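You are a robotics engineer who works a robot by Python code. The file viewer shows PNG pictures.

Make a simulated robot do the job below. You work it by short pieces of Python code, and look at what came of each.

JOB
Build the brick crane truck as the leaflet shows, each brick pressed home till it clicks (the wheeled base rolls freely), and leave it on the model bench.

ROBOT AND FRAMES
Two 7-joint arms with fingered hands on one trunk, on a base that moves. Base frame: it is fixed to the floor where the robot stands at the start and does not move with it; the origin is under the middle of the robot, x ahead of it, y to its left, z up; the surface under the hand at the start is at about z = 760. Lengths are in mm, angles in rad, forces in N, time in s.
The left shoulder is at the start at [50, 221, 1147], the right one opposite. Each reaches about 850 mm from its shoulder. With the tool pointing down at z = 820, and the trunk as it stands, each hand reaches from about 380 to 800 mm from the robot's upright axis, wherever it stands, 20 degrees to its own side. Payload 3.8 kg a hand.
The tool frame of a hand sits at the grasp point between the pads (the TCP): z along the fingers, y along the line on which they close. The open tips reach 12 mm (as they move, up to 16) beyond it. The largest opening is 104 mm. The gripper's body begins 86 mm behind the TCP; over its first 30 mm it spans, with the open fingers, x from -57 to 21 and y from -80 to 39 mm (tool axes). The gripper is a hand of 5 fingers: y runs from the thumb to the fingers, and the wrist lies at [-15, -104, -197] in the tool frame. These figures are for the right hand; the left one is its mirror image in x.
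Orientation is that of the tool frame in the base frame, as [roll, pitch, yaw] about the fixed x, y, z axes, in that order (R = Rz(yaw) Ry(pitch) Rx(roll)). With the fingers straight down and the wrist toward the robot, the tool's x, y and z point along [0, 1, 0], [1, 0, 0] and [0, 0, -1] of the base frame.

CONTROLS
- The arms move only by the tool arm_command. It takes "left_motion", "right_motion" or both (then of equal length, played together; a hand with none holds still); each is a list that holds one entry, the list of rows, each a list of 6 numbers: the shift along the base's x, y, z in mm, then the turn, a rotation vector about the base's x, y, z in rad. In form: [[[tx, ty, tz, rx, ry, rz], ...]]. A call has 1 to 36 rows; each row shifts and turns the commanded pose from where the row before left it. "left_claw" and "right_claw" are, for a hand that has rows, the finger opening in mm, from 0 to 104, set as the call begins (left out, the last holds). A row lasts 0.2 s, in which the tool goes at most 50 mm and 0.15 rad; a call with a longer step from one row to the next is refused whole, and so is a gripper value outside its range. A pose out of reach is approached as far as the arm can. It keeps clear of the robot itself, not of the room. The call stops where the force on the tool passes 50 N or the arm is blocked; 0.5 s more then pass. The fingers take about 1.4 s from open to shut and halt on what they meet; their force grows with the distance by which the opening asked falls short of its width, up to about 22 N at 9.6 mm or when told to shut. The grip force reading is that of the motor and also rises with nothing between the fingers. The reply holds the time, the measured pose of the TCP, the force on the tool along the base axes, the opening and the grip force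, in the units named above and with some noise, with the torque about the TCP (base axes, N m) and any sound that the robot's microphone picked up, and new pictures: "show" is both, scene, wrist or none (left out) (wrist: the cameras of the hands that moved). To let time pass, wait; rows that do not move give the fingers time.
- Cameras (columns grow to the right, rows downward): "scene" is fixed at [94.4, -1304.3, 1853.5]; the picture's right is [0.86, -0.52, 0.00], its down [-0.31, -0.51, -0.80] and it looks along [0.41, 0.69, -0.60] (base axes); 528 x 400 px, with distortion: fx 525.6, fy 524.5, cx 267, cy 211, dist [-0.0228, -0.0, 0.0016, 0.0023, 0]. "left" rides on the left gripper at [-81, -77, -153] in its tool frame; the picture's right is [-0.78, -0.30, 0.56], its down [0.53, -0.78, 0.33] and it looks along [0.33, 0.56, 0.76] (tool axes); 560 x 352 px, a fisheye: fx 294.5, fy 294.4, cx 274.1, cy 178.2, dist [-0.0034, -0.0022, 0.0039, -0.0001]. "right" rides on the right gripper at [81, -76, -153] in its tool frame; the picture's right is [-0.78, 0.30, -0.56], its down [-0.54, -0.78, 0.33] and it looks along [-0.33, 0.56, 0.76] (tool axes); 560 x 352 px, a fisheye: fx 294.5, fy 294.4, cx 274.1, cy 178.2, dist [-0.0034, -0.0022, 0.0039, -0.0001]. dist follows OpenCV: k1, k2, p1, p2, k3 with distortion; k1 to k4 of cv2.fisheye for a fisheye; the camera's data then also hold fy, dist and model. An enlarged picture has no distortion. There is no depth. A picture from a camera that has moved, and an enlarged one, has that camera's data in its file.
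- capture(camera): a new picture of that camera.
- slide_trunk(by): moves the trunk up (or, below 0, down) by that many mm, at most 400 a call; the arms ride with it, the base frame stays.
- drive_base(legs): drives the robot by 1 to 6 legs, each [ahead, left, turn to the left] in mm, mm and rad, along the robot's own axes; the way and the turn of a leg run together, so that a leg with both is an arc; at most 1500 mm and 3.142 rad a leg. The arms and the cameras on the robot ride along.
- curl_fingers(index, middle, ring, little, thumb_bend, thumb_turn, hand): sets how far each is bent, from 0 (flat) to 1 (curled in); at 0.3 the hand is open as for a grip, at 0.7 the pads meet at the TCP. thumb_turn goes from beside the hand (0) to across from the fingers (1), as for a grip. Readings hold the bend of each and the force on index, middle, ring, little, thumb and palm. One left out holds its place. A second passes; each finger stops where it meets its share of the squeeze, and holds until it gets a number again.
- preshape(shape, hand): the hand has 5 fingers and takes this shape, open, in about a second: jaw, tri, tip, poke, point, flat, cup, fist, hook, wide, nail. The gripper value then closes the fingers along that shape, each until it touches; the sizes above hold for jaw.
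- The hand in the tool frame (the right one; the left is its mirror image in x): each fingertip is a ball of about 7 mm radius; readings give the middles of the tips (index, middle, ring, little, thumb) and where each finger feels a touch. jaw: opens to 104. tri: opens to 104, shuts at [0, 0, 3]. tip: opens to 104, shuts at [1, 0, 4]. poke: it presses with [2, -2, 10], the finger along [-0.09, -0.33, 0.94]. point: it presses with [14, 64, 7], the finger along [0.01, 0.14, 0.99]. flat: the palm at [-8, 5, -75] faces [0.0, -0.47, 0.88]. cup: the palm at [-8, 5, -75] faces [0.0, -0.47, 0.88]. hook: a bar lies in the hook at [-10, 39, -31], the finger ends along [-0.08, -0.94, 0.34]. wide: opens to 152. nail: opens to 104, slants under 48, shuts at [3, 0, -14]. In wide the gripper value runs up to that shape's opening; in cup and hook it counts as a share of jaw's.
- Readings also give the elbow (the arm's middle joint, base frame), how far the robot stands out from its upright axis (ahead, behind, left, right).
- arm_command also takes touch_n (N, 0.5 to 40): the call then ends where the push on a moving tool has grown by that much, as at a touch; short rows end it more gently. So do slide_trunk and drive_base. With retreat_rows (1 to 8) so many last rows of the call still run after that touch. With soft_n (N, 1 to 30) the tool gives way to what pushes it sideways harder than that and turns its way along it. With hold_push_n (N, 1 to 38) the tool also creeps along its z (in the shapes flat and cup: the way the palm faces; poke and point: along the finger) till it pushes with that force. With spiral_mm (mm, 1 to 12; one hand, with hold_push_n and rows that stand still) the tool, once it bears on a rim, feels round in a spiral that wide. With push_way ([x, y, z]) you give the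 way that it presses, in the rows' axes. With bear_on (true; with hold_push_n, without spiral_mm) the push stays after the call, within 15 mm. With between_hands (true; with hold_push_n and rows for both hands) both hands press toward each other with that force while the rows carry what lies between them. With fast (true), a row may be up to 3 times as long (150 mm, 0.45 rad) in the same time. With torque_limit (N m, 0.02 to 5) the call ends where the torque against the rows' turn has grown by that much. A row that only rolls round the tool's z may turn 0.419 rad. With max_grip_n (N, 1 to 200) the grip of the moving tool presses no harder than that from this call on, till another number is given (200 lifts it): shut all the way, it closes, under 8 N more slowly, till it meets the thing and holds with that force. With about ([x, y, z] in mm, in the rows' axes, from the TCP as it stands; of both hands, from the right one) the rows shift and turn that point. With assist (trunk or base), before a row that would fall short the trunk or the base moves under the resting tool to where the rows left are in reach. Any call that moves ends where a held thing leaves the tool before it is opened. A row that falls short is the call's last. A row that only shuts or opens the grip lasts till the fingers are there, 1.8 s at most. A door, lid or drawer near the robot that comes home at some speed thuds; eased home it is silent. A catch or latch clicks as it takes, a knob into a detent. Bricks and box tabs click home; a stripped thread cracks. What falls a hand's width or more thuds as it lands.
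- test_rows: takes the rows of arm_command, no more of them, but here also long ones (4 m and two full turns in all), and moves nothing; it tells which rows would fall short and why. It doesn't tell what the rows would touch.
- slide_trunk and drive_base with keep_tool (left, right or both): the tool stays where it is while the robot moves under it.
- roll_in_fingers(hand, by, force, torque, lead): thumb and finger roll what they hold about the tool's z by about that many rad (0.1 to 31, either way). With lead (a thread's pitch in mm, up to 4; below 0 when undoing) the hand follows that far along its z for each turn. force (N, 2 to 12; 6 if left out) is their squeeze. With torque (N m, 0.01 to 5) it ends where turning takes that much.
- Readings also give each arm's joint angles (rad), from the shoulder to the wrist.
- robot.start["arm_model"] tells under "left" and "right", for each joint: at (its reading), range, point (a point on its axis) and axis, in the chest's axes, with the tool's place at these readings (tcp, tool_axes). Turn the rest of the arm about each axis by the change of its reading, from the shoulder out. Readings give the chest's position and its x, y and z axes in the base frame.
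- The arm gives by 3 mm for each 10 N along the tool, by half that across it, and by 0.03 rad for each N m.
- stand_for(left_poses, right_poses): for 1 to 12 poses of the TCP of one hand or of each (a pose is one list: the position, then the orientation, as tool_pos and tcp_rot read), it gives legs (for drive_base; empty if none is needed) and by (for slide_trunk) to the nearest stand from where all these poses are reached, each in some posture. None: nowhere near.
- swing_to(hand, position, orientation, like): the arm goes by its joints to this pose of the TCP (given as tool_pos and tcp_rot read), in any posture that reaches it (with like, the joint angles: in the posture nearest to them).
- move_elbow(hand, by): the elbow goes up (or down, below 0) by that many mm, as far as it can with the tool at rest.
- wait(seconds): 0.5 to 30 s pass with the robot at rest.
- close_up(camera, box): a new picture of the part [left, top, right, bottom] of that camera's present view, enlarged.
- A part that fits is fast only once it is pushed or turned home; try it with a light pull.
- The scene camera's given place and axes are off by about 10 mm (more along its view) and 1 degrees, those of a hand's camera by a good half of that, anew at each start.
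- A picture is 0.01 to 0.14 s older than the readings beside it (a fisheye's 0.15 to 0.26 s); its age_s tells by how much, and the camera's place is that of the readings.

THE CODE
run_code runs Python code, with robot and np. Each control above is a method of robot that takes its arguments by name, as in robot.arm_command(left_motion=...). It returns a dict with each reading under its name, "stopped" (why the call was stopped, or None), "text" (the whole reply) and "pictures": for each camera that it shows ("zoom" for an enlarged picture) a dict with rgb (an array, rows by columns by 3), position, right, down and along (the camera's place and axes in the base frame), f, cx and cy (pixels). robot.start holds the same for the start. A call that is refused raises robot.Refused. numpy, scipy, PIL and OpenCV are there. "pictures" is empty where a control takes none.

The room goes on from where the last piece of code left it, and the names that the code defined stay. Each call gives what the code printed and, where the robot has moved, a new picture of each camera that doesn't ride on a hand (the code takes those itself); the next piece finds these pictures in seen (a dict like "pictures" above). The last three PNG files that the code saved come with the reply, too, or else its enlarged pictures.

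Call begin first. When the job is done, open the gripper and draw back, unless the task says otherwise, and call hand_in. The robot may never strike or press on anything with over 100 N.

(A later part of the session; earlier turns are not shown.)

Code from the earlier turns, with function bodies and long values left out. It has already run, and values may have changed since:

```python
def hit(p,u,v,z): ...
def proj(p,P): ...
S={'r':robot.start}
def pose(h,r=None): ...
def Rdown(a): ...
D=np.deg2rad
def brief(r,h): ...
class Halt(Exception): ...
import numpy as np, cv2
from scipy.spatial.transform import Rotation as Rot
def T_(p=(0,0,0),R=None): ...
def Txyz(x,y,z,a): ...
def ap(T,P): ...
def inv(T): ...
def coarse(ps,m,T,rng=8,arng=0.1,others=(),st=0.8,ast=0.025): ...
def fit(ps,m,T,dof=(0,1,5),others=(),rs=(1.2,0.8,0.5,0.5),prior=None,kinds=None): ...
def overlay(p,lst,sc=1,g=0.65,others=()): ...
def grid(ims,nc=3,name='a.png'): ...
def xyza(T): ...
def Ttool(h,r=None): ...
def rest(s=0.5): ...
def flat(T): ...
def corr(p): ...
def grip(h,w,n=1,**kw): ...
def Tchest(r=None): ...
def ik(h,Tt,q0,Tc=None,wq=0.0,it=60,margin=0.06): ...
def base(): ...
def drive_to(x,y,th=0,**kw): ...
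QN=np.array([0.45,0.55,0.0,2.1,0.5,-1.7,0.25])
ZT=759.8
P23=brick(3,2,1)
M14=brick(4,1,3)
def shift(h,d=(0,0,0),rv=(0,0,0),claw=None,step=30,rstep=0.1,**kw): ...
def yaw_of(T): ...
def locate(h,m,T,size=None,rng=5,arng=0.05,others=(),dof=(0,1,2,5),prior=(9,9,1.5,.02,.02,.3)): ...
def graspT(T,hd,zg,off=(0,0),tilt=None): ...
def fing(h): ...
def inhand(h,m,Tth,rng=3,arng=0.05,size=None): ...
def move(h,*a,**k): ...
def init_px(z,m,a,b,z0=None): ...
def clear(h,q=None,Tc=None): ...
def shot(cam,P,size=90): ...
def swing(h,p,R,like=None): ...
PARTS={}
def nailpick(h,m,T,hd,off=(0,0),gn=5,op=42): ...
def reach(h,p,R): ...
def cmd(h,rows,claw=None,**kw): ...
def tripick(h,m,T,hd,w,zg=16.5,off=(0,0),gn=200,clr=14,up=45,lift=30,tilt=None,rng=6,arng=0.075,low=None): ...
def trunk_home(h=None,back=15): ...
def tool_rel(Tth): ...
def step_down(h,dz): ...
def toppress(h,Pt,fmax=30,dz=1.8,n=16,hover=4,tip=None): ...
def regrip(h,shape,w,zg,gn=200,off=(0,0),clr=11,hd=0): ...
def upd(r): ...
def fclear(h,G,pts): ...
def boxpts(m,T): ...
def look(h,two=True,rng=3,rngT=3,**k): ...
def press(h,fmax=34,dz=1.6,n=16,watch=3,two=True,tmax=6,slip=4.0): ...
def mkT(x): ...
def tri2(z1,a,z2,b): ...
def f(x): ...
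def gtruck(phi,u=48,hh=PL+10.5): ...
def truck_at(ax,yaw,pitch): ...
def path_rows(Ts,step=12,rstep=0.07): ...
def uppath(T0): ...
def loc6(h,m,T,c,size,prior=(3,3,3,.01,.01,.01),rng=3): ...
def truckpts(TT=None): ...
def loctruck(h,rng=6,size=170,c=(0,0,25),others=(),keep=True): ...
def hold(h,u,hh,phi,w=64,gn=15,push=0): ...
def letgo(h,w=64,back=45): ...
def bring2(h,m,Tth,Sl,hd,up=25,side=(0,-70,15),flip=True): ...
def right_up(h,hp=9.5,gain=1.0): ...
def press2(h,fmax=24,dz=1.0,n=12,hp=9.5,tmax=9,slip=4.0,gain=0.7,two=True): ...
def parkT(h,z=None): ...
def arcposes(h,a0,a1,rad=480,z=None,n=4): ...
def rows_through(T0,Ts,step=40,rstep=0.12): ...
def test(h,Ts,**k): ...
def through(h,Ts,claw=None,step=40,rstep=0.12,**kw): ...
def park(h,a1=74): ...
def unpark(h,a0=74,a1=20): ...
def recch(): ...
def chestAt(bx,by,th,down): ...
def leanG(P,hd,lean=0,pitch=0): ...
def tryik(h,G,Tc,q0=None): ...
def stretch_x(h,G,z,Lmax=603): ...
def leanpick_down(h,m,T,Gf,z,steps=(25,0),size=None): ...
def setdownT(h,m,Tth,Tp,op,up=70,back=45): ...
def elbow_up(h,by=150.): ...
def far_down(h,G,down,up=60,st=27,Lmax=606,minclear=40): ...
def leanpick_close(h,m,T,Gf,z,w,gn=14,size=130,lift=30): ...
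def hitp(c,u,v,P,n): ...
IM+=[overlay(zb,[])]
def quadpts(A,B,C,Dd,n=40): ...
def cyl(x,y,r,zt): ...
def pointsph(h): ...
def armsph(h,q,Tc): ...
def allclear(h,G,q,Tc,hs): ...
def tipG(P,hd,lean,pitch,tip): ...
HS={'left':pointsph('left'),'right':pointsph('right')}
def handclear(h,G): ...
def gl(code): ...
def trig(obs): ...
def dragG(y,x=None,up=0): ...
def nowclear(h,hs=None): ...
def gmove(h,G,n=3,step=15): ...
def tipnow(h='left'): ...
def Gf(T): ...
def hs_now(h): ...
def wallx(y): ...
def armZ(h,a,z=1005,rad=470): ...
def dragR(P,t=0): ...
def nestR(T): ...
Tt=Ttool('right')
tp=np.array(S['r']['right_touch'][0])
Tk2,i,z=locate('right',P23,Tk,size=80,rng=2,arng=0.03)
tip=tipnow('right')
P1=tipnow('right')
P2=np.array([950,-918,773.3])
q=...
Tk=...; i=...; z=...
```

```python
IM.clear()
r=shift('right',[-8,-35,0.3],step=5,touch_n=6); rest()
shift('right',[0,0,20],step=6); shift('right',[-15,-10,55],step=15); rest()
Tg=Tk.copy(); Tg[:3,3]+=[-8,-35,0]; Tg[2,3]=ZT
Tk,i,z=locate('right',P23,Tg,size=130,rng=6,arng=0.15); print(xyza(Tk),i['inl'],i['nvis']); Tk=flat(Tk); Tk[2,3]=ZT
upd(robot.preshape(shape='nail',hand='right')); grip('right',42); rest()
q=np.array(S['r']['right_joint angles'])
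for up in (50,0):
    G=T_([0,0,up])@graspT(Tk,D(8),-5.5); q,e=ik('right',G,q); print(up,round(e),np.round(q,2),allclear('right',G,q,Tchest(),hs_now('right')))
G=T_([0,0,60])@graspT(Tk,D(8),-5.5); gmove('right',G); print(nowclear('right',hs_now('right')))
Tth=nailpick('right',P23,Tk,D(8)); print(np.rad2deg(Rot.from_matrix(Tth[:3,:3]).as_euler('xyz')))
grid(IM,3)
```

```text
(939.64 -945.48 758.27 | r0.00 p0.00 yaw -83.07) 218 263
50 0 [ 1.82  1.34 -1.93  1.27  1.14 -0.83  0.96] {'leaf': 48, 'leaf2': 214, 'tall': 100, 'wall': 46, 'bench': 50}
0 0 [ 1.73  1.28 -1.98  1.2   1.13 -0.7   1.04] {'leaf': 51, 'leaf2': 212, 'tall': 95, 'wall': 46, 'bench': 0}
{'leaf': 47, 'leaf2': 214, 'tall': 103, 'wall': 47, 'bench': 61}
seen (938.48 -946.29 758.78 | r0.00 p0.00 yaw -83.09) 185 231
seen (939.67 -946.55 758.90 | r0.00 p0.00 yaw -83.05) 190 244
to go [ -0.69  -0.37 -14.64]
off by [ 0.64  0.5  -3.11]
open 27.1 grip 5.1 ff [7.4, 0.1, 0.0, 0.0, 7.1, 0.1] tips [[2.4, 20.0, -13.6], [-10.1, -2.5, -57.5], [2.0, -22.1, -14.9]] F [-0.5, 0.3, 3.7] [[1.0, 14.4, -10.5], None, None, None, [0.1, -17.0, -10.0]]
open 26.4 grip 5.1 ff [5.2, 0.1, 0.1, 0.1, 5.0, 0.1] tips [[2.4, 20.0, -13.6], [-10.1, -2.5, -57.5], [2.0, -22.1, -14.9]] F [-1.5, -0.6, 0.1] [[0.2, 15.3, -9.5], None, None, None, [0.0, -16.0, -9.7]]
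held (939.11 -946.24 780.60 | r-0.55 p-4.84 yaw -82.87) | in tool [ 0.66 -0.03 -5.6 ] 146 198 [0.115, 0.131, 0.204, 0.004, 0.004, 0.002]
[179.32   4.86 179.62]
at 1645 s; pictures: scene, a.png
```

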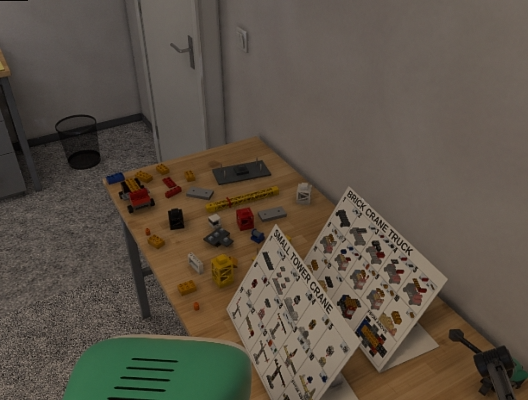

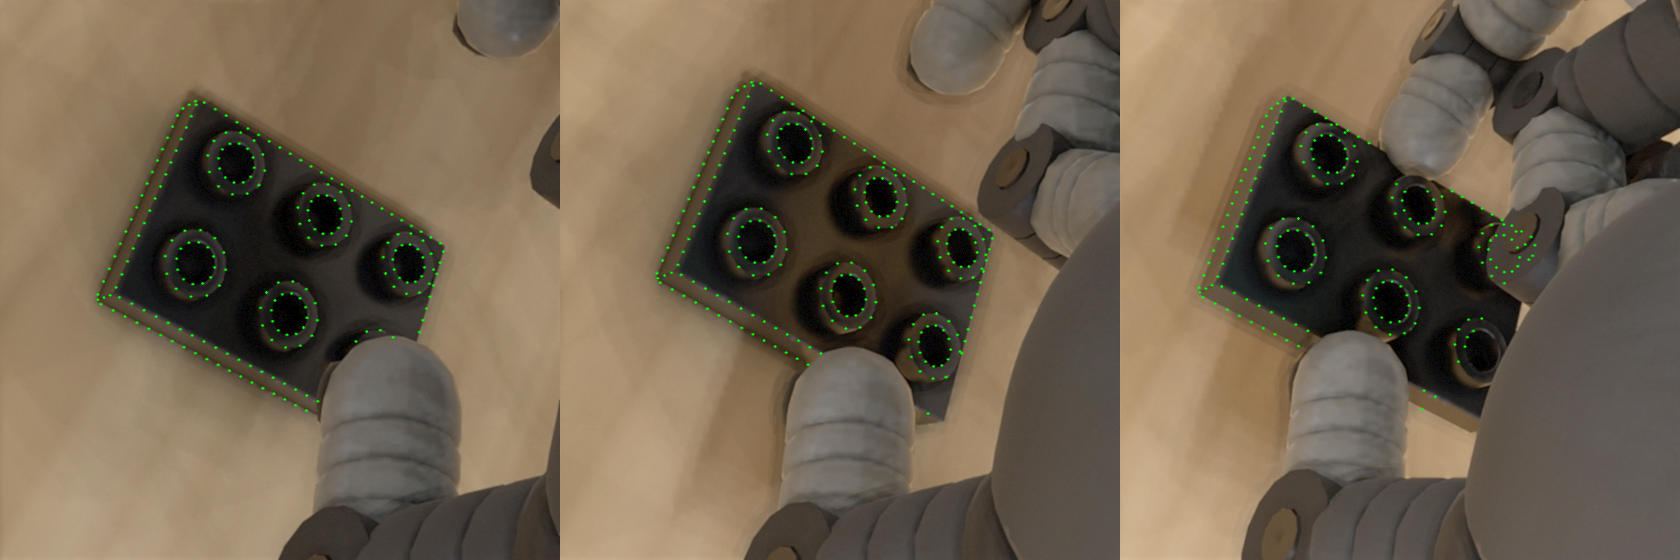

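```python
IM.clear()
def inh(h,m,Tth,keep=False):
    rest(); o=inhand(h,m,Tth,rng=2,arng=0.03); print('     deg',np.round(np.rad2deg(Rot.from_matrix(o[:3,:3]).as_euler('xyz')),1),S['r'][h+'_finger forces'],S['r'][h+'_opening'])
    if not keep: IM.pop()
    return o
for k in range(4):
    cmd('right',[[0,-15,0,0,0,0]]*3+[[0,15,0,0,0,0]]*3+[[-12,0,0,0,0,0]]*3+[[12,0,0,0,0,0]]*3)
    Tth=inh('right',P23,Tth,keep=(k==3))
rest(8); Tth=inh('right',P23,Tth,keep=True)
grid(IM,2)
```

```text
held (939.18 -948.06 780.32 | r-0.15 p-7.28 yaw -79.57) | in tool [-0.22  0.04 -5.24] 149 196 [0.098, 0.13, 0.209, 0.004, 0.004, 0.002]
     deg [179.7   7.2 176.4] [5.5, 0.0, 0.0, 0.1, 5.5, 0.0] 26.4
held (933.35 -943.91 780.46 | r5.02 p-4.04 yaw -81.05) | in tool [ 3.11 -0.22 -6.23] 26 138 [0.282, 0.302, 0.575, 0.012, 0.01, 0.004]
     deg [-175.     4.1  177.9] [0.0, 0.0, 0.0, 0.0, 0.0, 0.0] 0.2
held (930.84 -939.26 783.54 | r4.65 p-3.36 yaw -78.26) | in tool [ 4.89 -2.83 -8.43] 22 153 [0.286, 0.235, 0.547, 0.013, 0.01, 0.005]
     deg [-175.5    3.5  175.1] [0.1, 0.0, 0.1, 0.0, 0.0, 0.0] 0.2
held (928.83 -940.45 786.09 | r6.98 p-1.39 yaw -77.52) | in tool [  5.83  -2.9  -11.82] 20 150 [0.379, 0.232, 0.662, 0.014, 0.012, 0.006]
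     deg [-173.2    1.5  174.4] [0.0, 0.1, 0.0, 0.1, 0.0, 0.1] 0.2
held (927.93 -939.24 787.98 | r7.44 p-1.07 yaw -77.60) | in tool [  7.14  -3.64 -13.71] 21 149 [0.343, 0.246, 0.562, 0.014, 0.009, 0.008]
     deg [-172.8    1.2  174.5] [0.0, 0.1, 0.0, 0.0, 0.1, 0.0] 0.2
at 1667 s; pictures: scene, a.png
```

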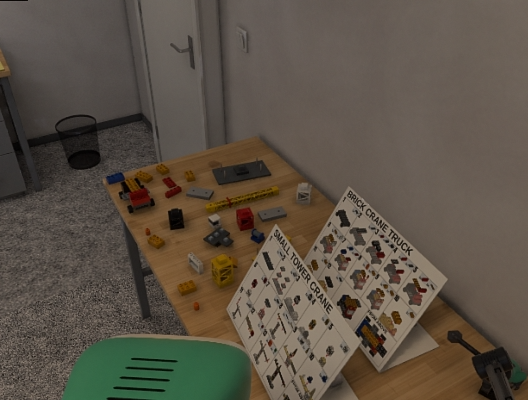

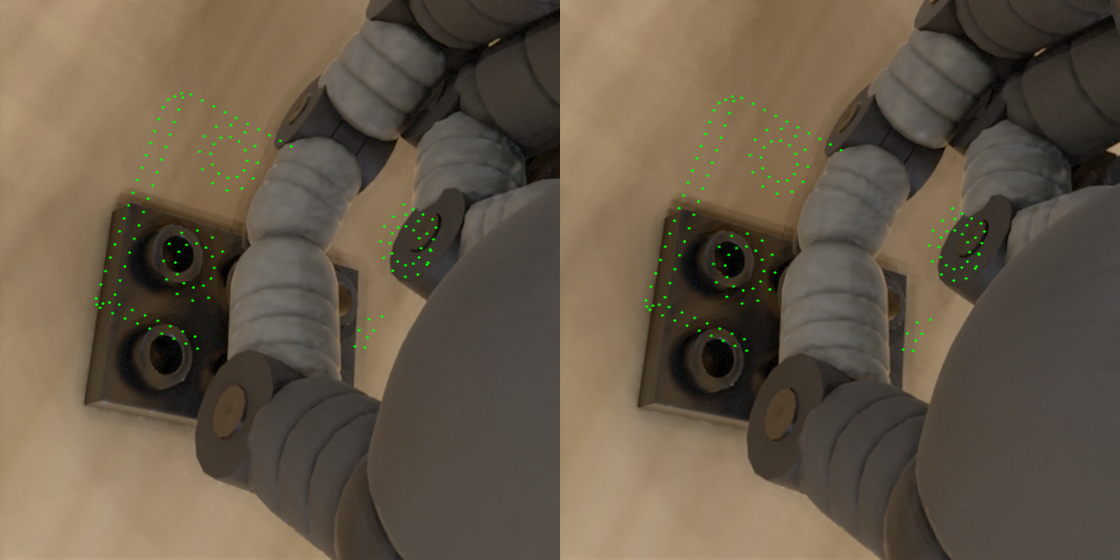

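```python
IM.clear()
shift('right',[-20,-30,50]); grip('right',42); rest()
Tg=Txyz(930,-940,ZT,D(-100)); z=shot('right',[932,-942,765],130); IM.append(overlay(z,[]))
gmove('right',T_([860,-1050,880],Rdown(D(15)))); print(nowclear('right',hs_now('right')))
zg_=shot('right',[740,-990,775],260); IM.append(overlay(zg_,[])); zk=z; grid(IM,2)
```

```text
{'leaf': 200, 'leaf2': 192, 'tall': 147, 'wall': 123, 'bench': 127}
at 1675 s; pictures: scene, a.png
```

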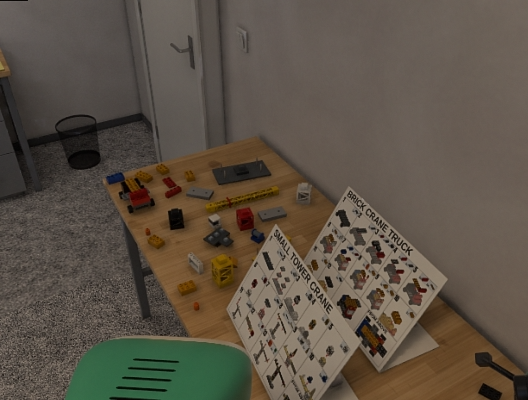

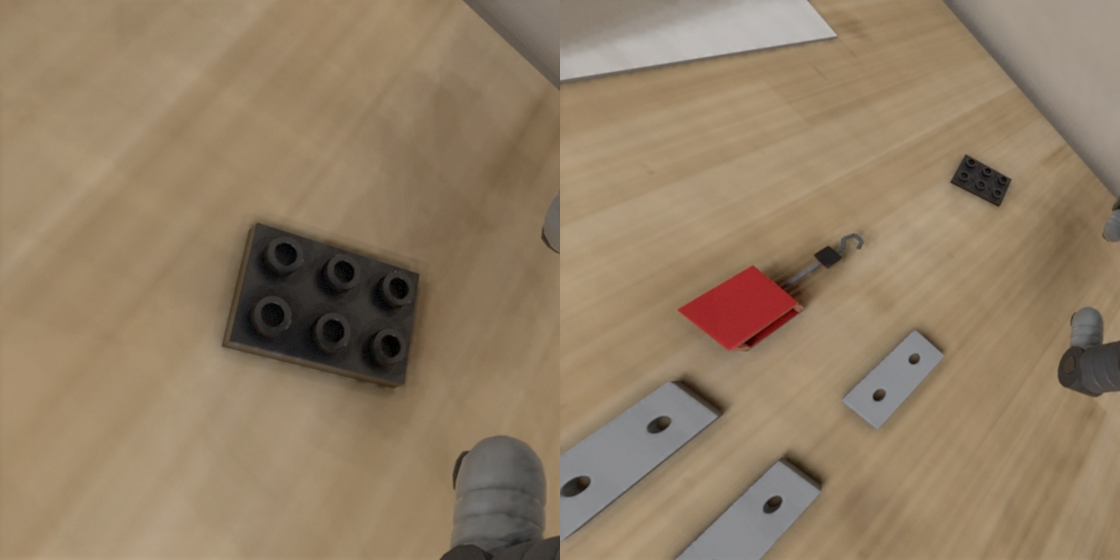

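```python
IM.clear()
Tk=init_px(zk,P23,(277,284),(392,316)); Tk,_=coarse([zk],P23,Tk,rng=4,arng=0.1); Tk,i=fit([zk],P23,Tk,dof=(0,1,2,5),rs=(1.5,1,0.7,0.5),prior=(9,9,1.5,.02,.02,.3)); print(xyza(Tk),i['inl'],i['nvis'])
c_=corr(zg_); print(c_['position']); print([np.round(hit(c_,u-560,v,ZT+15),1) for u,v in [(843,401),(915,330),(943,355),(877,428)]])
gmove('right',T_([800,-1040,850],Rdown(D(40)))); print(nowclear('right',hs_now('right')))
zg2=shot('right',[765,-1018,772],140); IM.append(overlay(zg2,[])); grid(IM,1)
```

```text
len 31.731537484815295
(927.51 -951.17 759.22 | r0.00 p0.00 yaw -68.68) 251 273
[ 769.83 -992.01 1028.99]
[array([  751.3, -1003.4,   774.8]), array([  801.6, -1004. ,   774.8]), array([  801. , -1029.7,   774.8]), array([  750.8, -1028.9,   774.8])]
{'leaf': 204, 'leaf2': 179, 'tall': 104, 'wall': 188, 'bench': 96}
at 1680 s; pictures: scene, a.png
```

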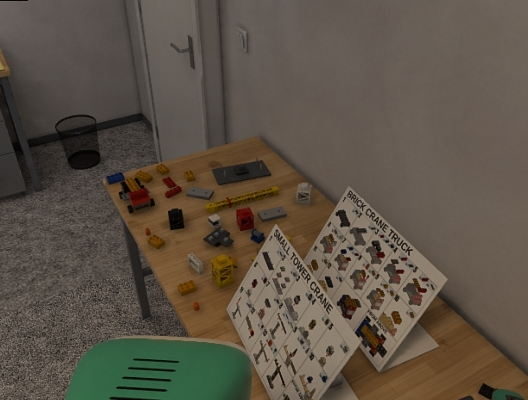

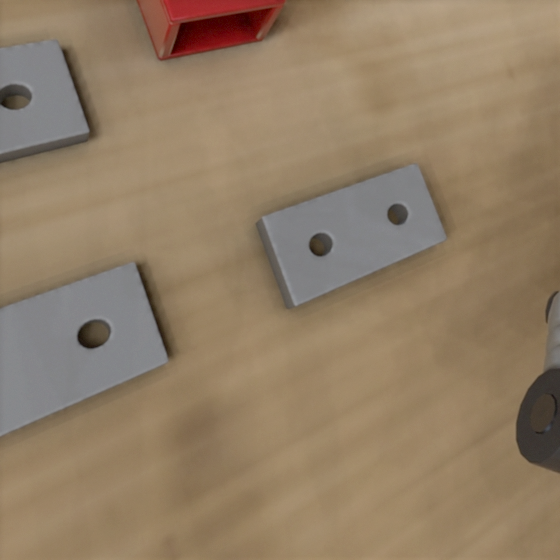

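```python
IM.clear()
A_=[(843-560,401),(915-560,330),(943-560,355),(877-560,428)]; B_=[(263,218),(414,164),(446,238),(294,306)]
CB=np.array([trig([(zg_,*a),(zg2,*b)]) for a,b in zip(A_,B_)]); print(CB, corr(zg2)['position'])
c_=corr(zg2); print('bottom corner',hit(c_,257,223,ZT),hit(c_,288,309,ZT))
for H_ in (8,10,12,15): print(H_,np.round(hit(c_,263,218,ZT+H_),1),np.round(hit(c_,294,306,ZT+H_),1))
```

```text
[[  750.48 -1002.72   769.12]
 [  802.32 -1003.43   765.84]
 [  801.75 -1030.41   766.84]
 [  749.92 -1029.49   766.15]] [  691.87 -1025.2    997.  ]
bottom corner [  750.32 -1001.58   759.8 ] [  749.4  -1029.03   759.8 ]
8 [  750.4 -1001.6   767.8] [  749.3 -1028.9   767.8]
10 [  749.9 -1001.8   769.8] [  748.8 -1028.8   769.8]
12 [  749.4 -1002.    771.8] [  748.2 -1028.8   771.8]
15 [  748.6 -1002.3   774.8] [  747.5 -1028.7   774.8]
at 1680 s; pictures: none, as the robot has not moved
```

```python
IM.clear()
Tk=flat(Tk); Tk[2,3]=ZT
gmove('right',T_([0,0,70])@graspT(Tk,D(20),-5.5),step=25); print(nowclear('right',hs_now('right')))
Tth=nailpick('right',P23,Tk,D(20))
R0_=Rdown(0); To=T_((0,0,0),R0_)@Tth; Tp=Txyz(783,-1016,ZT+8,yaw_of(To)); G=T_((0,0,0),R0_); G[:3,3]=Tp[:3,3]-To[:3,3]
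move('right',G[:3,3]+[0,0,14],G[:3,:3],step=22,quiet=True); rest()
Tth=inhand('right',P23,Tth,rng=2); print(fing('right'))
if S['r']['right_opening']<20: raise Halt('lost')
Tb=Ttool('right')@Tth; print(xyza(Tb))
shift('right',[783-Tb[0,3],-1016-Tb[1,3],ZT+8+6-Tb[2,3]])
r=cmd('right',[[0,0,-0.8,0,0,0]]*12,touch_n=1.5); print(brief(r,'right')[:130])
grip('right',40); shift('right',[0,0,40],step=12); rest()
Tk,i,z=locate('right',P23,Tp,size=120,rng=4,arng=0.1); print(xyza(Tk),i['inl'],i['nvis']); IM.append(overlay(z,[(P23,Tk)])); grid(IM[-3:],3)
```

```text
{'leaf': 85, 'leaf2': 202, 'tall': 104, 'wall': 61, 'bench': 72}
seen (928.36 -951.38 758.80 | r0.00 p0.00 yaw -68.73) 187 233
seen (928.27 -952.38 760.57 | r0.00 p0.00 yaw -68.68) 201 239
to go [ -0.9    0.36 -11.09]
off by [ 0.39  0.22 -3.86]
open 27.3 grip 5.4 ff [5.6, 0.0, 0.0, 0.0, 5.3, 0.0] tips [[1.9, 20.2, -14.9], [-8.8, -2.4, -56.3], [1.5, -22.8, -14.4]] F [-0.1, -0.2, 0.9] [[1.1, 15.1, -10.0], None, None, None, [0.0, -16.6, -11.2]]
open 27.3 grip 4.7 ff [4.5, 0.0, 0.0, 0.1, 4.3, 0.0] tips [[1.9, 20.2, -14.9], [-8.8, -2.4, -56.3], [1.5, -22.8, -14.4]] F [0.0, 0.8, 0.0] [[0.2, 15.3, -11.1], None, None, None, [-0.5, -16.2, -10.2]]
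held (926.30 -952.84 781.73 | r-0.18 p-4.71 yaw -67.71) | in tool [ 0.12  0.06 -5.79] 144 197 [0.114, 0.131, 0.206, 0.004, 0.004, 0.002]
held (782.12 -1014.67 784.17 | r0.21 p-5.71 yaw -88.90) | in tool [ 0.15  0.02 -5.57] 148 199 [0.097, 0.132, 0.212, 0.004, 0.004, 0.002]
open 27.3 grip 5.6 ff [4.9, 0.0, 0.0, 0.1, 4.9, 0.1] tips [[1.9, 20.2, -14.9], [-8.8, -2.4, -56.3], [1.5, -22.8, -14.4]] F [0.1, 0.1, -0.3]
(782.32 -1012.97 783.17 | r0.14 p-5.68 yaw -88.95)
[right] t=1705.6 p=[  785.2 -1017.2   763.6] rpy=[3.141, -0.003, 1.569] F=[0.3, 0.0, 0.9] open=27.4 grip=5.4 STOP:stopped in row 8
(783.79 -1017.21 768.01 | r0.00 p0.00 yaw -88.57) 200 227
at 1709 s; pictures: scene, a.png
```

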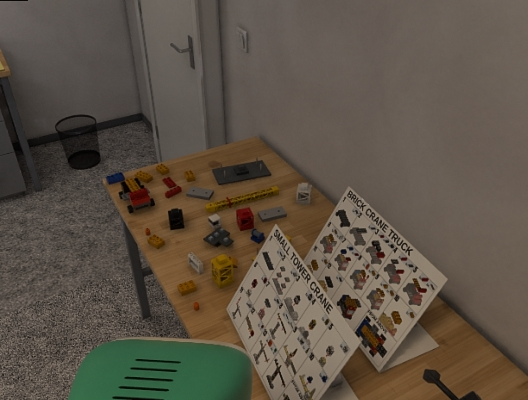

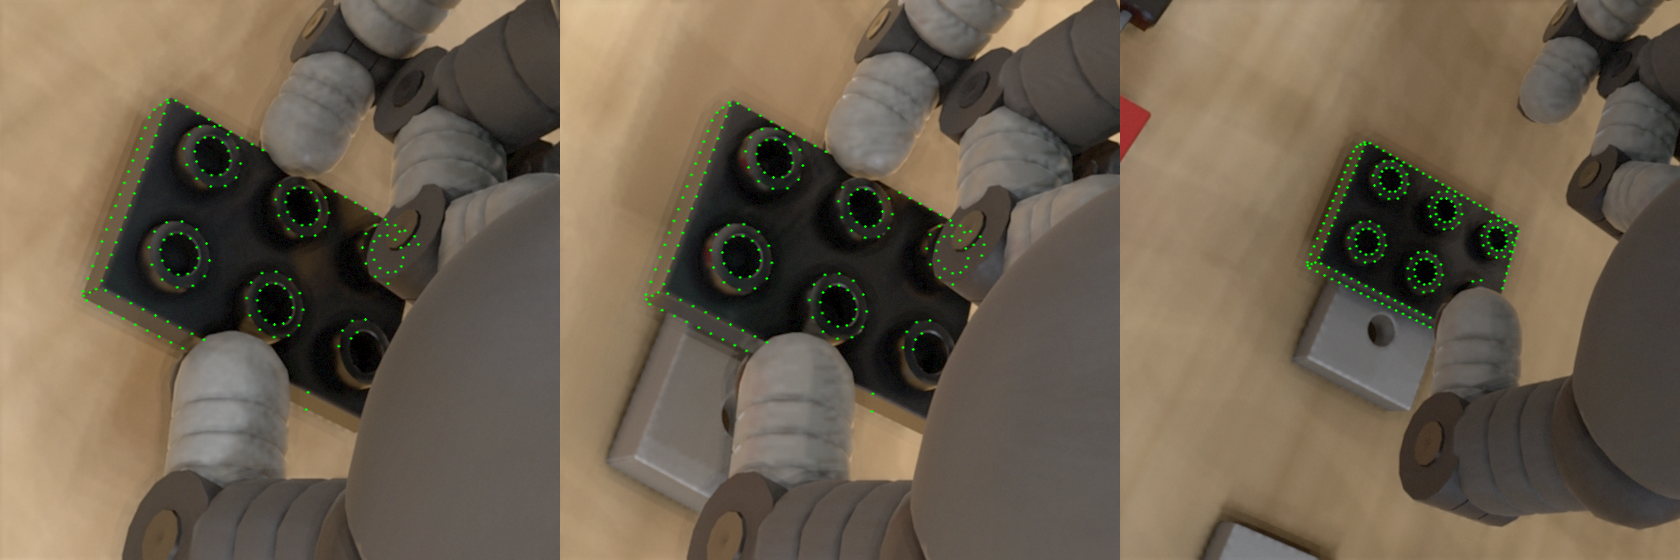

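```python
IM.clear()
shift('right',[0,0,40]); upd(robot.preshape(shape='tri',hand='right')); grip('right',60); rest()
Tk=flat(Tk)
redpts=np.array([[x,y,zz] for x in np.arange(735,790,4) for y in np.arange(-955,-910,4) for zz in (775,790)])
G=graspT(Tk,D(91),5.3); print('red',fclear('right',G,redpts)); q,e=ik('right',G,S['r']['right_joint angles']); print(np.round(q,2),e,allclear('right',G,q,Tchest(),hs_now('right')))
gmove('right',T_([0,0,70])@G,step=25); print(S['r']['right_joint angles'],S['r']['right_elbow'])
Tth=tripick('right',P23,Tk,D(91),48,zg=5.3,gn=11,clr=12,lift=16,rng=4,arng=0.05)
print(np.rad2deg(Rot.from_matrix(Tth[:3,:3]).as_euler('xyz')))
grid(IM,3)
```

```text
red 9.328446888848186
[ 1.83  1.76 -1.96  1.51  2.24 -0.94 -1.28] 0.016401255498576083 {'leaf': 173, 'leaf2': 266, 'tall': 11, 'wall': 185, 'bench': 2}
[1.923, 1.827, -1.819, 1.569, 2.117, -1.124, -1.126] [519.5, -1294.1, 1076.1]
seen (783.60 -1017.15 769.55 | r0.00 p0.00 yaw -88.57) 250 265
seen (783.89 -1017.42 769.59 | r0.00 p0.00 yaw -88.51) 239 267
to go [  0.38   0.62 -19.1 ]
off by [-0.79  0.65 -0.26]
open 42.0 grip 11.3 ff [5.2, 5.4, 0.0, 0.0, 10.8, 0.0] tips [[9.7, 27.0, 4.3], [-7.8, 28.0, 4.3], [0.9, -30.4, 2.8]] F [0.3, -0.1, 0.2]
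open 42.0 grip 10.7 ff [5.3, 5.3, 0.0, 0.1, 10.7, 0.0] tips [[9.7, 27.0, 4.3], [-7.8, 28.0, 4.3], [0.9, -30.4, 2.8]] F [0.3, -0.4, 0.3] [[9.1, 23.5, 4.4], [-7.9, 22.4, 4.0], None, None, [0.8, -24.5, 3.3]]
held (783.54 -1017.05 784.06 | r1.08 p-0.13 yaw -88.01) | in tool [ 0.92 -0.38  5.72] 188 235 [0.114, 0.125, 0.205, 0.003, 0.003, 0.002]
[-178.72    0.29  -90.51]
at 1730 s; pictures: scene, a.png
```

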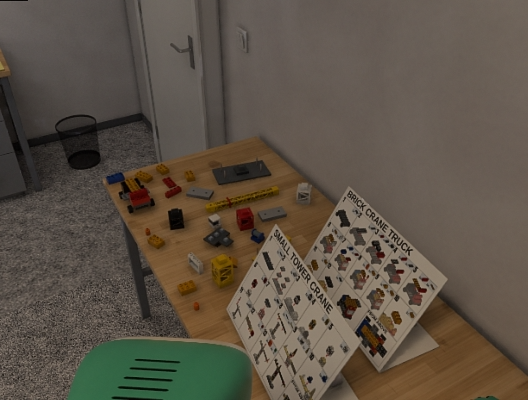

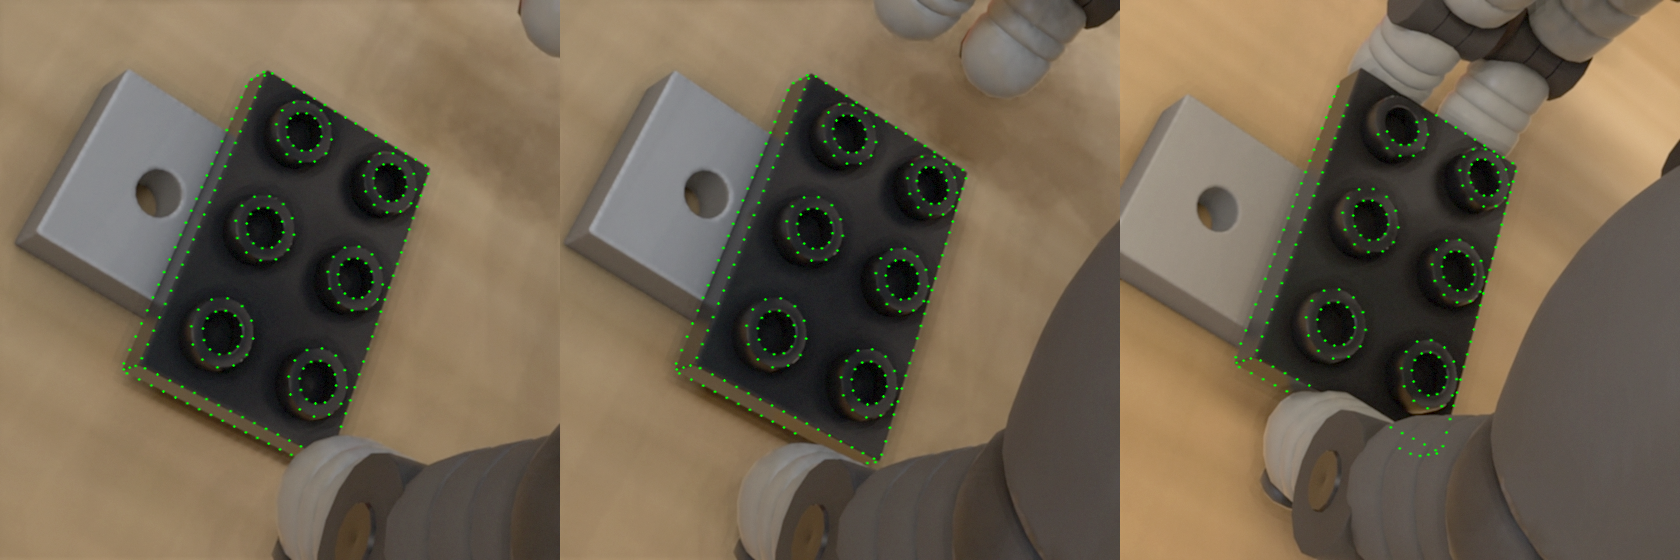

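```python
IM.clear()
shift('right',[90,-10,0],step=15)
for k in range(4):
    cmd('right',[[0,-15,0,0,0,0]]*3+[[0,15,0,0,0,0]]*3+[[12,0,0,0,0,0]]*3+[[-12,0,0,0,0,0]]*3)
    Tth=inh('right',P23,Tth)
    if S['r']['right_opening']<35: raise Halt('lost')
trunk_home(); Tth=inh('right',P23,Tth,keep=True); print(S['r']['right_touch'])
grid(IM,1)
```

```text
held (872.28 -1026.25 783.69 | r1.35 p-0.26 yaw -88.45) | in tool [ 0.81 -0.38  5.81] 187 232 [0.117, 0.112, 0.204, 0.003, 0.003, 0.002]
     deg [-178.5    0.4  -89.9] [6.1, 4.6, 0.0, 0.0, 10.7, 0.1] 42.6
held (870.29 -1026.06 784.85 | r1.50 p-0.04 yaw -88.98) | in tool [ 0.85 -0.42  5.89] 191 235 [0.115, 0.112, 0.202, 0.003, 0.003, 0.002]
     deg [-178.4    0.1  -89.5] [5.8, 4.5, 0.0, 0.1, 10.3, 0.0] 41.8
held (872.56 -1024.00 787.00 | r-1.25 p-0.13 yaw -87.96) | in tool [ 0.42 -0.52  5.93] 188 233 [0.118, 0.122, 0.216, 0.003, 0.003, 0.002]
     deg [178.8   0.3 -90.4] [6.0, 4.5, 0.0, 0.1, 10.7, 0.0] 41.5
held (872.57 -1026.77 781.68 | r-1.41 p0.37 yaw -88.69) | in tool [ 0.76 -0.79  6.27] 183 233 [0.12, 0.137, 0.217, 0.003, 0.003, 0.002]
     deg [178.7  -0.3 -89.7] [5.6, 4.5, 0.0, 0.1, 10.3, 0.0] 40.7
trunk [-218.0, 238.0] [118.9, -978.2, 1143.4] None
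held (873.53 -1028.13 831.34 | r2.70 p0.54 yaw -91.41) | in tool [ 1.52 -1.24  4.98] 72 231 [0.194, 0.208, 0.336, 0.006, 0.005, 0.003]
     deg [-177.3   -0.7  -87. ] [5.2, 5.3, 0.1, 0.1, 10.4, 0.1] 40.4
[[7.2, 21.5, 3.7], [-8.1, 21.8, 4.1], None, None, [-0.1, -25.0, 3.4]]
at 1746 s; pictures: scene, a.png
```

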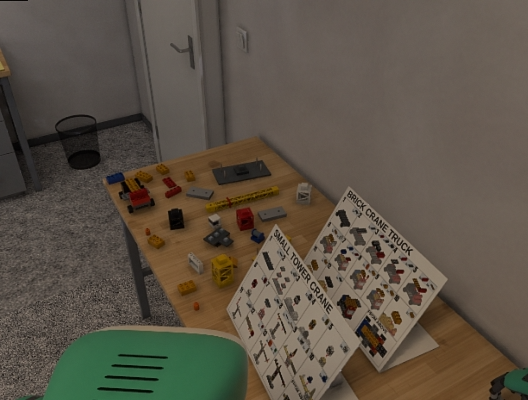

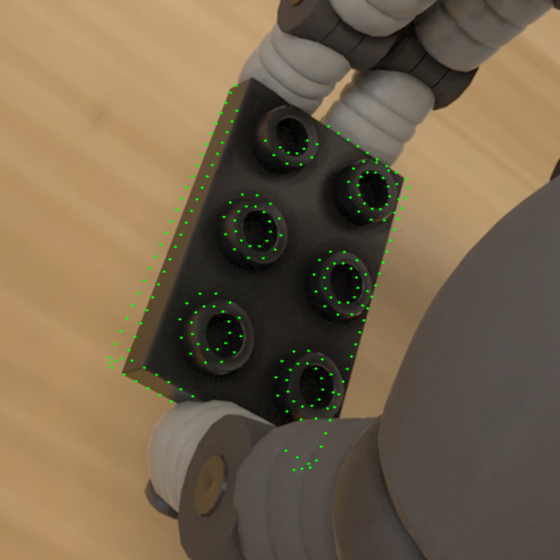

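```python
IM.clear()
T0_=T_([0.3,-0.6,6.3],Rot.from_euler('xyz',[180,0,-90],degrees=True).as_matrix())
def inh(h,m,Tth,keep=False,rng=3):
    rest(); best=None
    for dz in (0,1.5):
        T,i,z=locate(h,m,Ttool(h)@T_([0,0,dz])@Tth,rng=rng,arng=0.075,dof=range(6),prior=(9,9,3,.1,.1,.3))
        if best is None or i['inl']>best[1]['inl']: best=(T,i,z)
        if i['inl']>0.7*i['nvis']: break
    T,i,z=best; o=inv(z['Tt'])@T
    print('in tool',o[:3,3],'deg',np.round(np.rad2deg(Rot.from_matrix(o[:3,:3]).as_euler('xyz')),1),i['inl'],i['nvis'],S['r'][h+'_finger forces'],S['r'][h+'_opening'])
    if keep: IM.append(overlay(z,[(m,T)]))
    return o
Tth=inh('right',P23,T0_,keep=True); grid(IM,1)
```

```text
in tool [ 0.28 -0.57  6.17] deg [179.6  -0.1 -90.3] 188 234 [5.1, 5.3, 0.0, 0.0, 10.4, 0.0] 40.4
at 1747 s; pictures: scene, a.png
```

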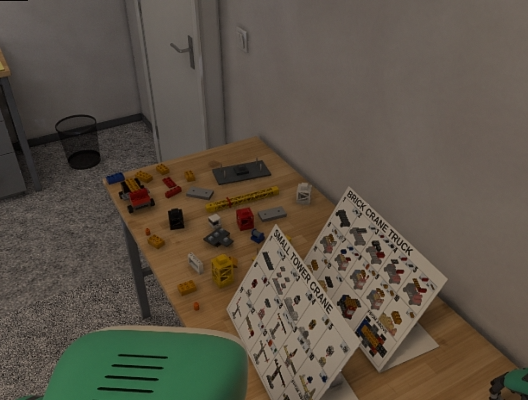

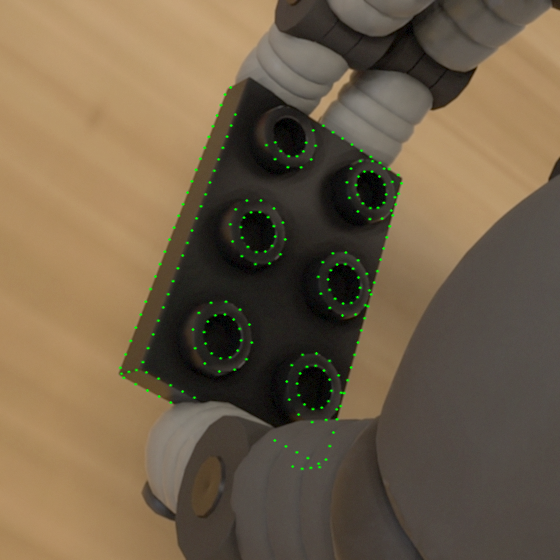

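```python
IM.clear()
through('right',[T_([850,-1070,930],Rdown(D(65))),T_([770,-1125,1000],Rdown(D(30)))],step=25); rest(); print(S['r']['right_elbow'],S['r']['right_joint angles'],nowclear('right',hs_now('right')))
if S['r']['right_elbow'][2]<1050: elbow_up('right',100)
Tth=inh('right',P23,Tth)
drive_to(-20,-950,base()[2]); drive_to(*base()[:2],D(28)); print(pose('right')[0],S['r']['right_elbow'])
through('right',[armZ('right',42,rad=480),armZ('right',26,rad=490)],step=25); print(pose('right')[0],S['r']['right_joint angles'])
drive_to(*base()[:2],0.0); print(pose('right')[0])
Tth=inh('right',P23,Tth,keep=True); grid(IM,1)
```

```text
[405.0, -1301.4, 1317.7] [0.77, 2.457, -1.087, 1.969, 2.269, -0.506, -0.152] {'leaf': 305, 'leaf2': 274, 'tall': 175, 'wall': 213, 'bench': 228}
in tool [ 0.2  -0.52  6.17] deg [-179.7    0.3  -89.9] 189 232 [5.1, 5.4, 0.1, 0.0, 10.4, 0.0] 40.3
drive [-19.3, -945.0, 0.886] None [369.0, 372.0, 742.0, 667.0]
drive [-22.4, -947.9, 0.489] None [369.0, 375.0, 743.0, 667.0]
[  530.4 -1330.6  1000. ] [122.7, -1349.4, 1317.2]
[  597.5 -1112.8  1004.9] [0.269, 2.222, -0.304, 2.042, 1.574, -0.689, 0.922]
drive [-24.8, -942.9, -0.006] None [529.0, 383.0, 743.0, 531.0]
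[  446.1 -1384.2  1004.3]
in tool [ 0.1  -0.4   6.05] deg [-179.8    0.3  -89.9] 186 232 [5.1, 5.2, 0.0, 0.0, 10.3, 0.0] 40.3
at 1760 s; pictures: scene, a.png
```

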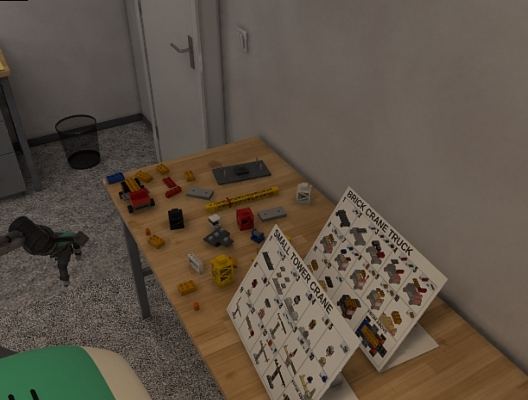

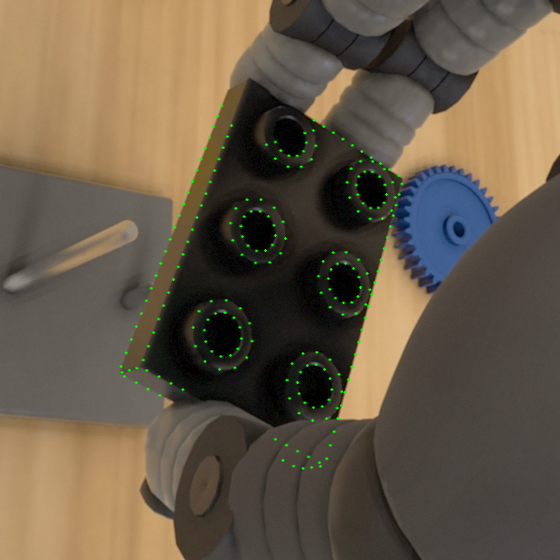

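```python
IM.clear(); b=base()
through('right',[T_([465,b[1]-260,1005],Rdown(D(0)))],step=25); print(S['r']['right_elbow'],S['r']['right_joint angles'],S['r']['stands out'])
drive_to(-28,-150,0.0); print(pose('right')[0],clear('right')); Tth=inh('right',P23,Tth)
unpark('left',a0=72,a1=20)
drive_to(-28,258,0.0); print(pose('right')[0],pose('left')[0]); Tth=inh('right',P23,Tth)
mast=cyl(548,55,33,852); orA=cyl(439,46,9,784)
for x,y,hd in [(480,105,90),(475,105,80),(480,110,70),(470,110,60)]:
    G=T_([x,y,ZT+13],Rdown(D(hd))); print(x,y,hd,[round(fclear('right',G,p_)) for p_ in (mast,orA,truckpts())],test('right',[T_([0,0,150])@G,G])[1][:60])
```

```text
[101.1, -1374.9, 1327.3] [-0.084, 2.3, 0.209, 2.183, 1.527, -0.67, 1.049] [552.0, 383.0, 743.0, 514.0]
drive [-32.4, -135.7, 0.009] None [552.0, 383.0, 742.0, 514.0]
[ 459.3 -389.7 1003.8] {'leaf': (153, 'hand'), 'wall': (563, 'hand'), 'tall': (204, 'hand'), 'bench': (316, 'wrist')}
in tool [ 0.07 -0.54  4.93] deg [178.1   0.4 -89.9] 185 234 [5.4, 4.9, 0.0, 0.1, 10.3, 0.1] 41.2
unpark left [440.2 250.6 974.4] [40.0, 382.1, 1148.4] [0.951, 1.6, -0.709, 2.143, 1.14, -1.216, 0.918]
drive [-25.6, 274.4, 0.006] None [552.0, 382.0, 579.0, 515.0]
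[ 465.6   20.5 1003.1] [443.6 660.1 975.4]
in tool [ 0.35 -0.15  5.1 ] deg [177.    0.8 -89.7] 179 230 [5.7, 4.2, 0.0, 0.0, 9.9, 0.0] 40.8
480 105 90 [11, 22, 29] every row is in reach
475 105 80 [14, 10, 29] every row is in reach
480 110 70 [12, 12, 24] every row is in reach
470 110 60 [18, 5, 25] every row is in reach
at 1776 s; pictures: scene, 2734_zoom.png, 2740_zoom.png
```

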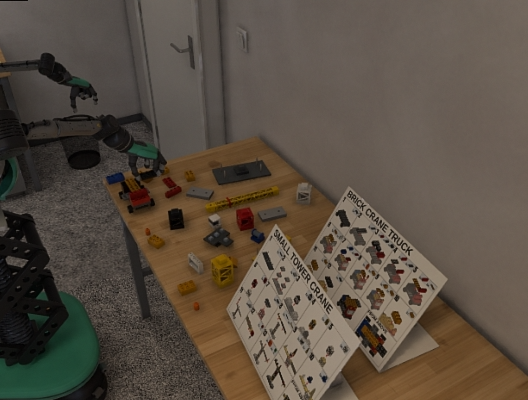

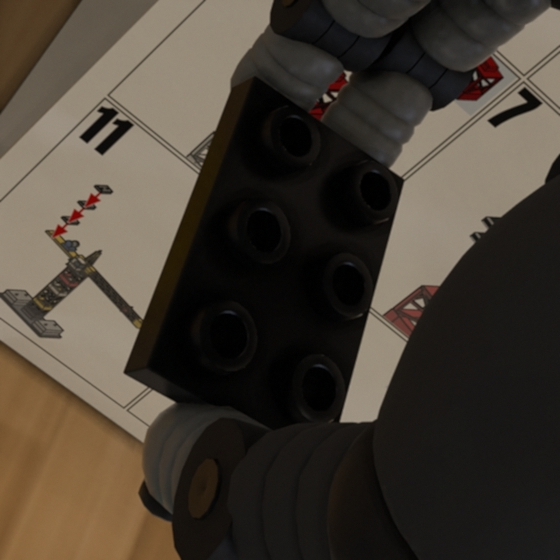

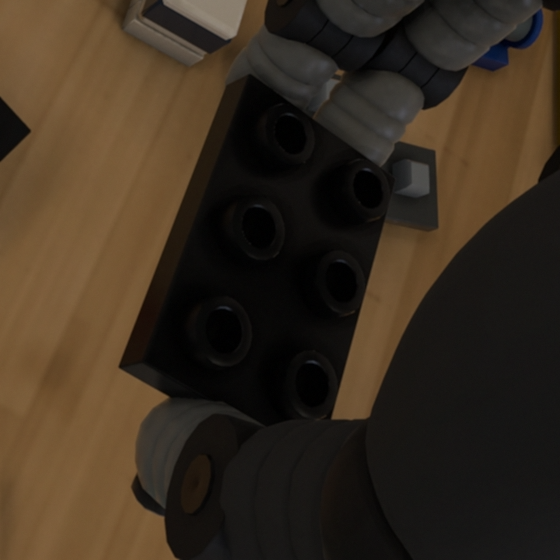

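```python
IM.clear()
move('right',[472,112,930],Rdown(D(30)),quiet=True,step=25); T,z=loctruck('right',rng=8)
G=T_([472,112,ZT+13],Rdown(D(92))); print([round(fclear('right',G,p_)) for p_ in (mast,orA,truckpts())])
move('right',G[:3,3]+[0,0,130],G[:3,:3],quiet=True,step=25); rest(); print(S['r']['right_elbow'],S['r']['right_joint angles'],clear('right'))
r=shift('right',G[:3,3]+[0,0,-4]-pose('right')[0],step=5,touch_n=2.5); print(brief(r,'right')[:140])
if pose('right')[0][2]>ZT+16: raise Halt('high')
shift('right',[0,0,0.8]); Tg=flat(Ttool('right')@Tth); Tg[2,3]=ZT
grip('right',56); shift('right',[0,0,45],step=12); rest()
Tk,i,z=locate('right',P23,Tg,size=120,rng=5,arng=0.15); print(xyza(Tk),i['inl'],i['nvis']); IM.append(overlay(z,[(P23,Tk)])); PARTS['blk23']=Tk
shift('right',[0,0,90]); grid(IM,2)
```

```text
truck (471.02 243.60 786.49 | r0.00 p0.00 yaw -90.68) 1419 1787
[19, 20, 22]
[223.7, -159.9, 1198.8] [-1.038, 2.238, 0.951, 1.651, 2.442, -0.949, -1.269] {'leaf': (411, 'wrist'), 'wall': (530, 'wrist'), 'tall': (86, 'hand'), 'bench': (215, 'wrist')}
[right] t=1788.5 p=[469.8 110.9 772. ] rpy=[3.14, 0.001, -3.105] F=[-1.1, 0.1, 0.0] open=40.7 grip=11.6 STOP:stopped in row 28 (right hand):
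(472.33 111.62 759.61 | r0.00 p0.00 yaw -88.39) 246 268
at 1794 s; pictures: scene, a.png
```

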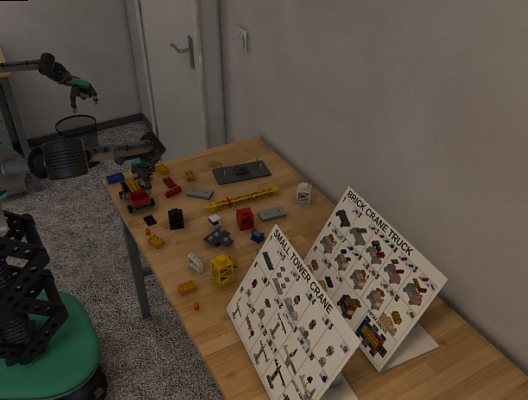

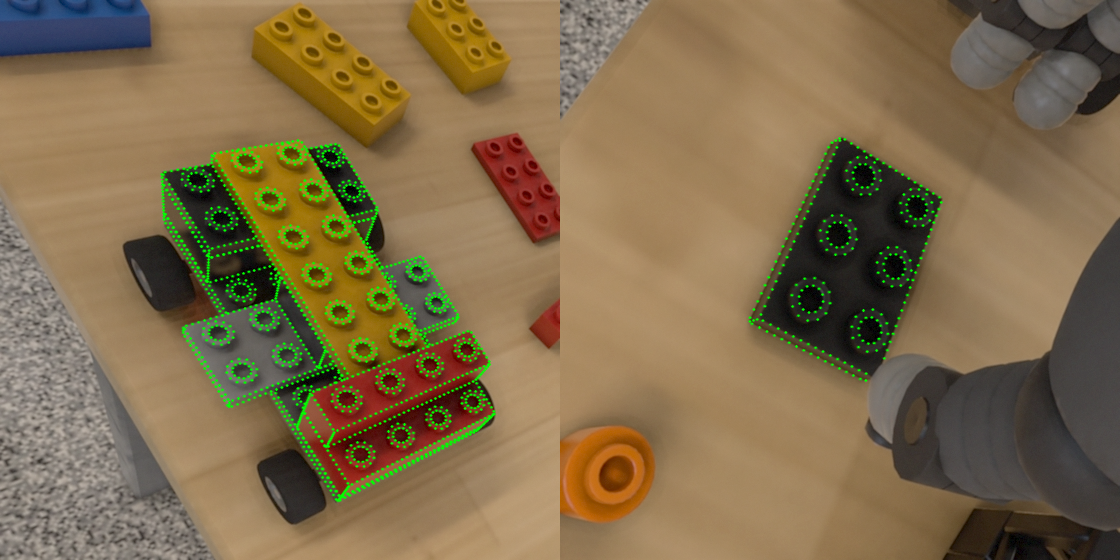

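```python
IM.clear()
move('right',[430,-20,1000],Rdown(D(20)),quiet=True); rest(); print(S['r']['right_joint angles'],QN)
swing('right',[420,-30,1000],Rdown(D(10)),like=np.array([1.3,1.0,-1.3,2.1,0.8,-1.35,1.1]))
upd(robot.preshape(shape='tip',hand='right'))
move('right',[590,200,930],Rdown(D(15)),quiet=True,claw=78); rest(); print(clear('right'))
Tth=tripick('right',M14,PARTS['red14b'],D(15),64,zg=13.8,gn=14,clr=12,lift=30)
grid(IM,3)
```

```text
[0.185, 2.334, -0.173, 2.19, 2.128, -0.436, 0.082] [ 0.45  0.55  0.    2.1   0.5  -1.7   0.25]
swing [ 1.42  1.62 -1.08  2.26  1.38 -1.14  0.54] 0.016181103398075245 [1.108, 1.635, -0.756, 2.262, 1.412, -1.136, 0.539] None
{'leaf': (413, 'elbow'), 'wall': (429, 'hand'), 'tall': (130, 'hand'), 'bench': (206, 'elbow')}
seen (604.90 219.60 759.85 | r0.00 p0.00 yaw -165.03) 229 243
seen (605.00 218.66 759.48 | r0.00 p0.00 yaw -165.06) 223 243
to go [  0.76   1.1  -22.84]
off by [-0.01 -0.03  0.75]
open 57.0 grip 13.9 ff [13.6, 0.0, 0.0, 0.0, 13.7, 0.0] tips [[2.0, 36.3, 3.9], [-9.2, -1.5, -57.8], [0.2, -36.0, 3.1]] F [0.6, -0.3, 0.1]
open 57.0 grip 14.4 ff [13.7, 0.1, 0.0, 0.0, 13.7, 0.1] tips [[2.0, 36.3, 3.9], [-9.2, -1.5, -57.8], [0.2, -36.0, 3.1]] F [0.2, -0.5, -0.3] [[1.2, 32.4, 4.4], None, None, None, [0.1, -30.8, 2.4]]
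held (606.35 219.08 788.85 | r-0.04 p0.76 yaw -164.30) | in tool [-0.43  1.66 13.76] 172 211 [0.23, 0.145, 0.301, 0.003, 0.004, 0.002]
at 1815 s; pictures: scene, a.png
```

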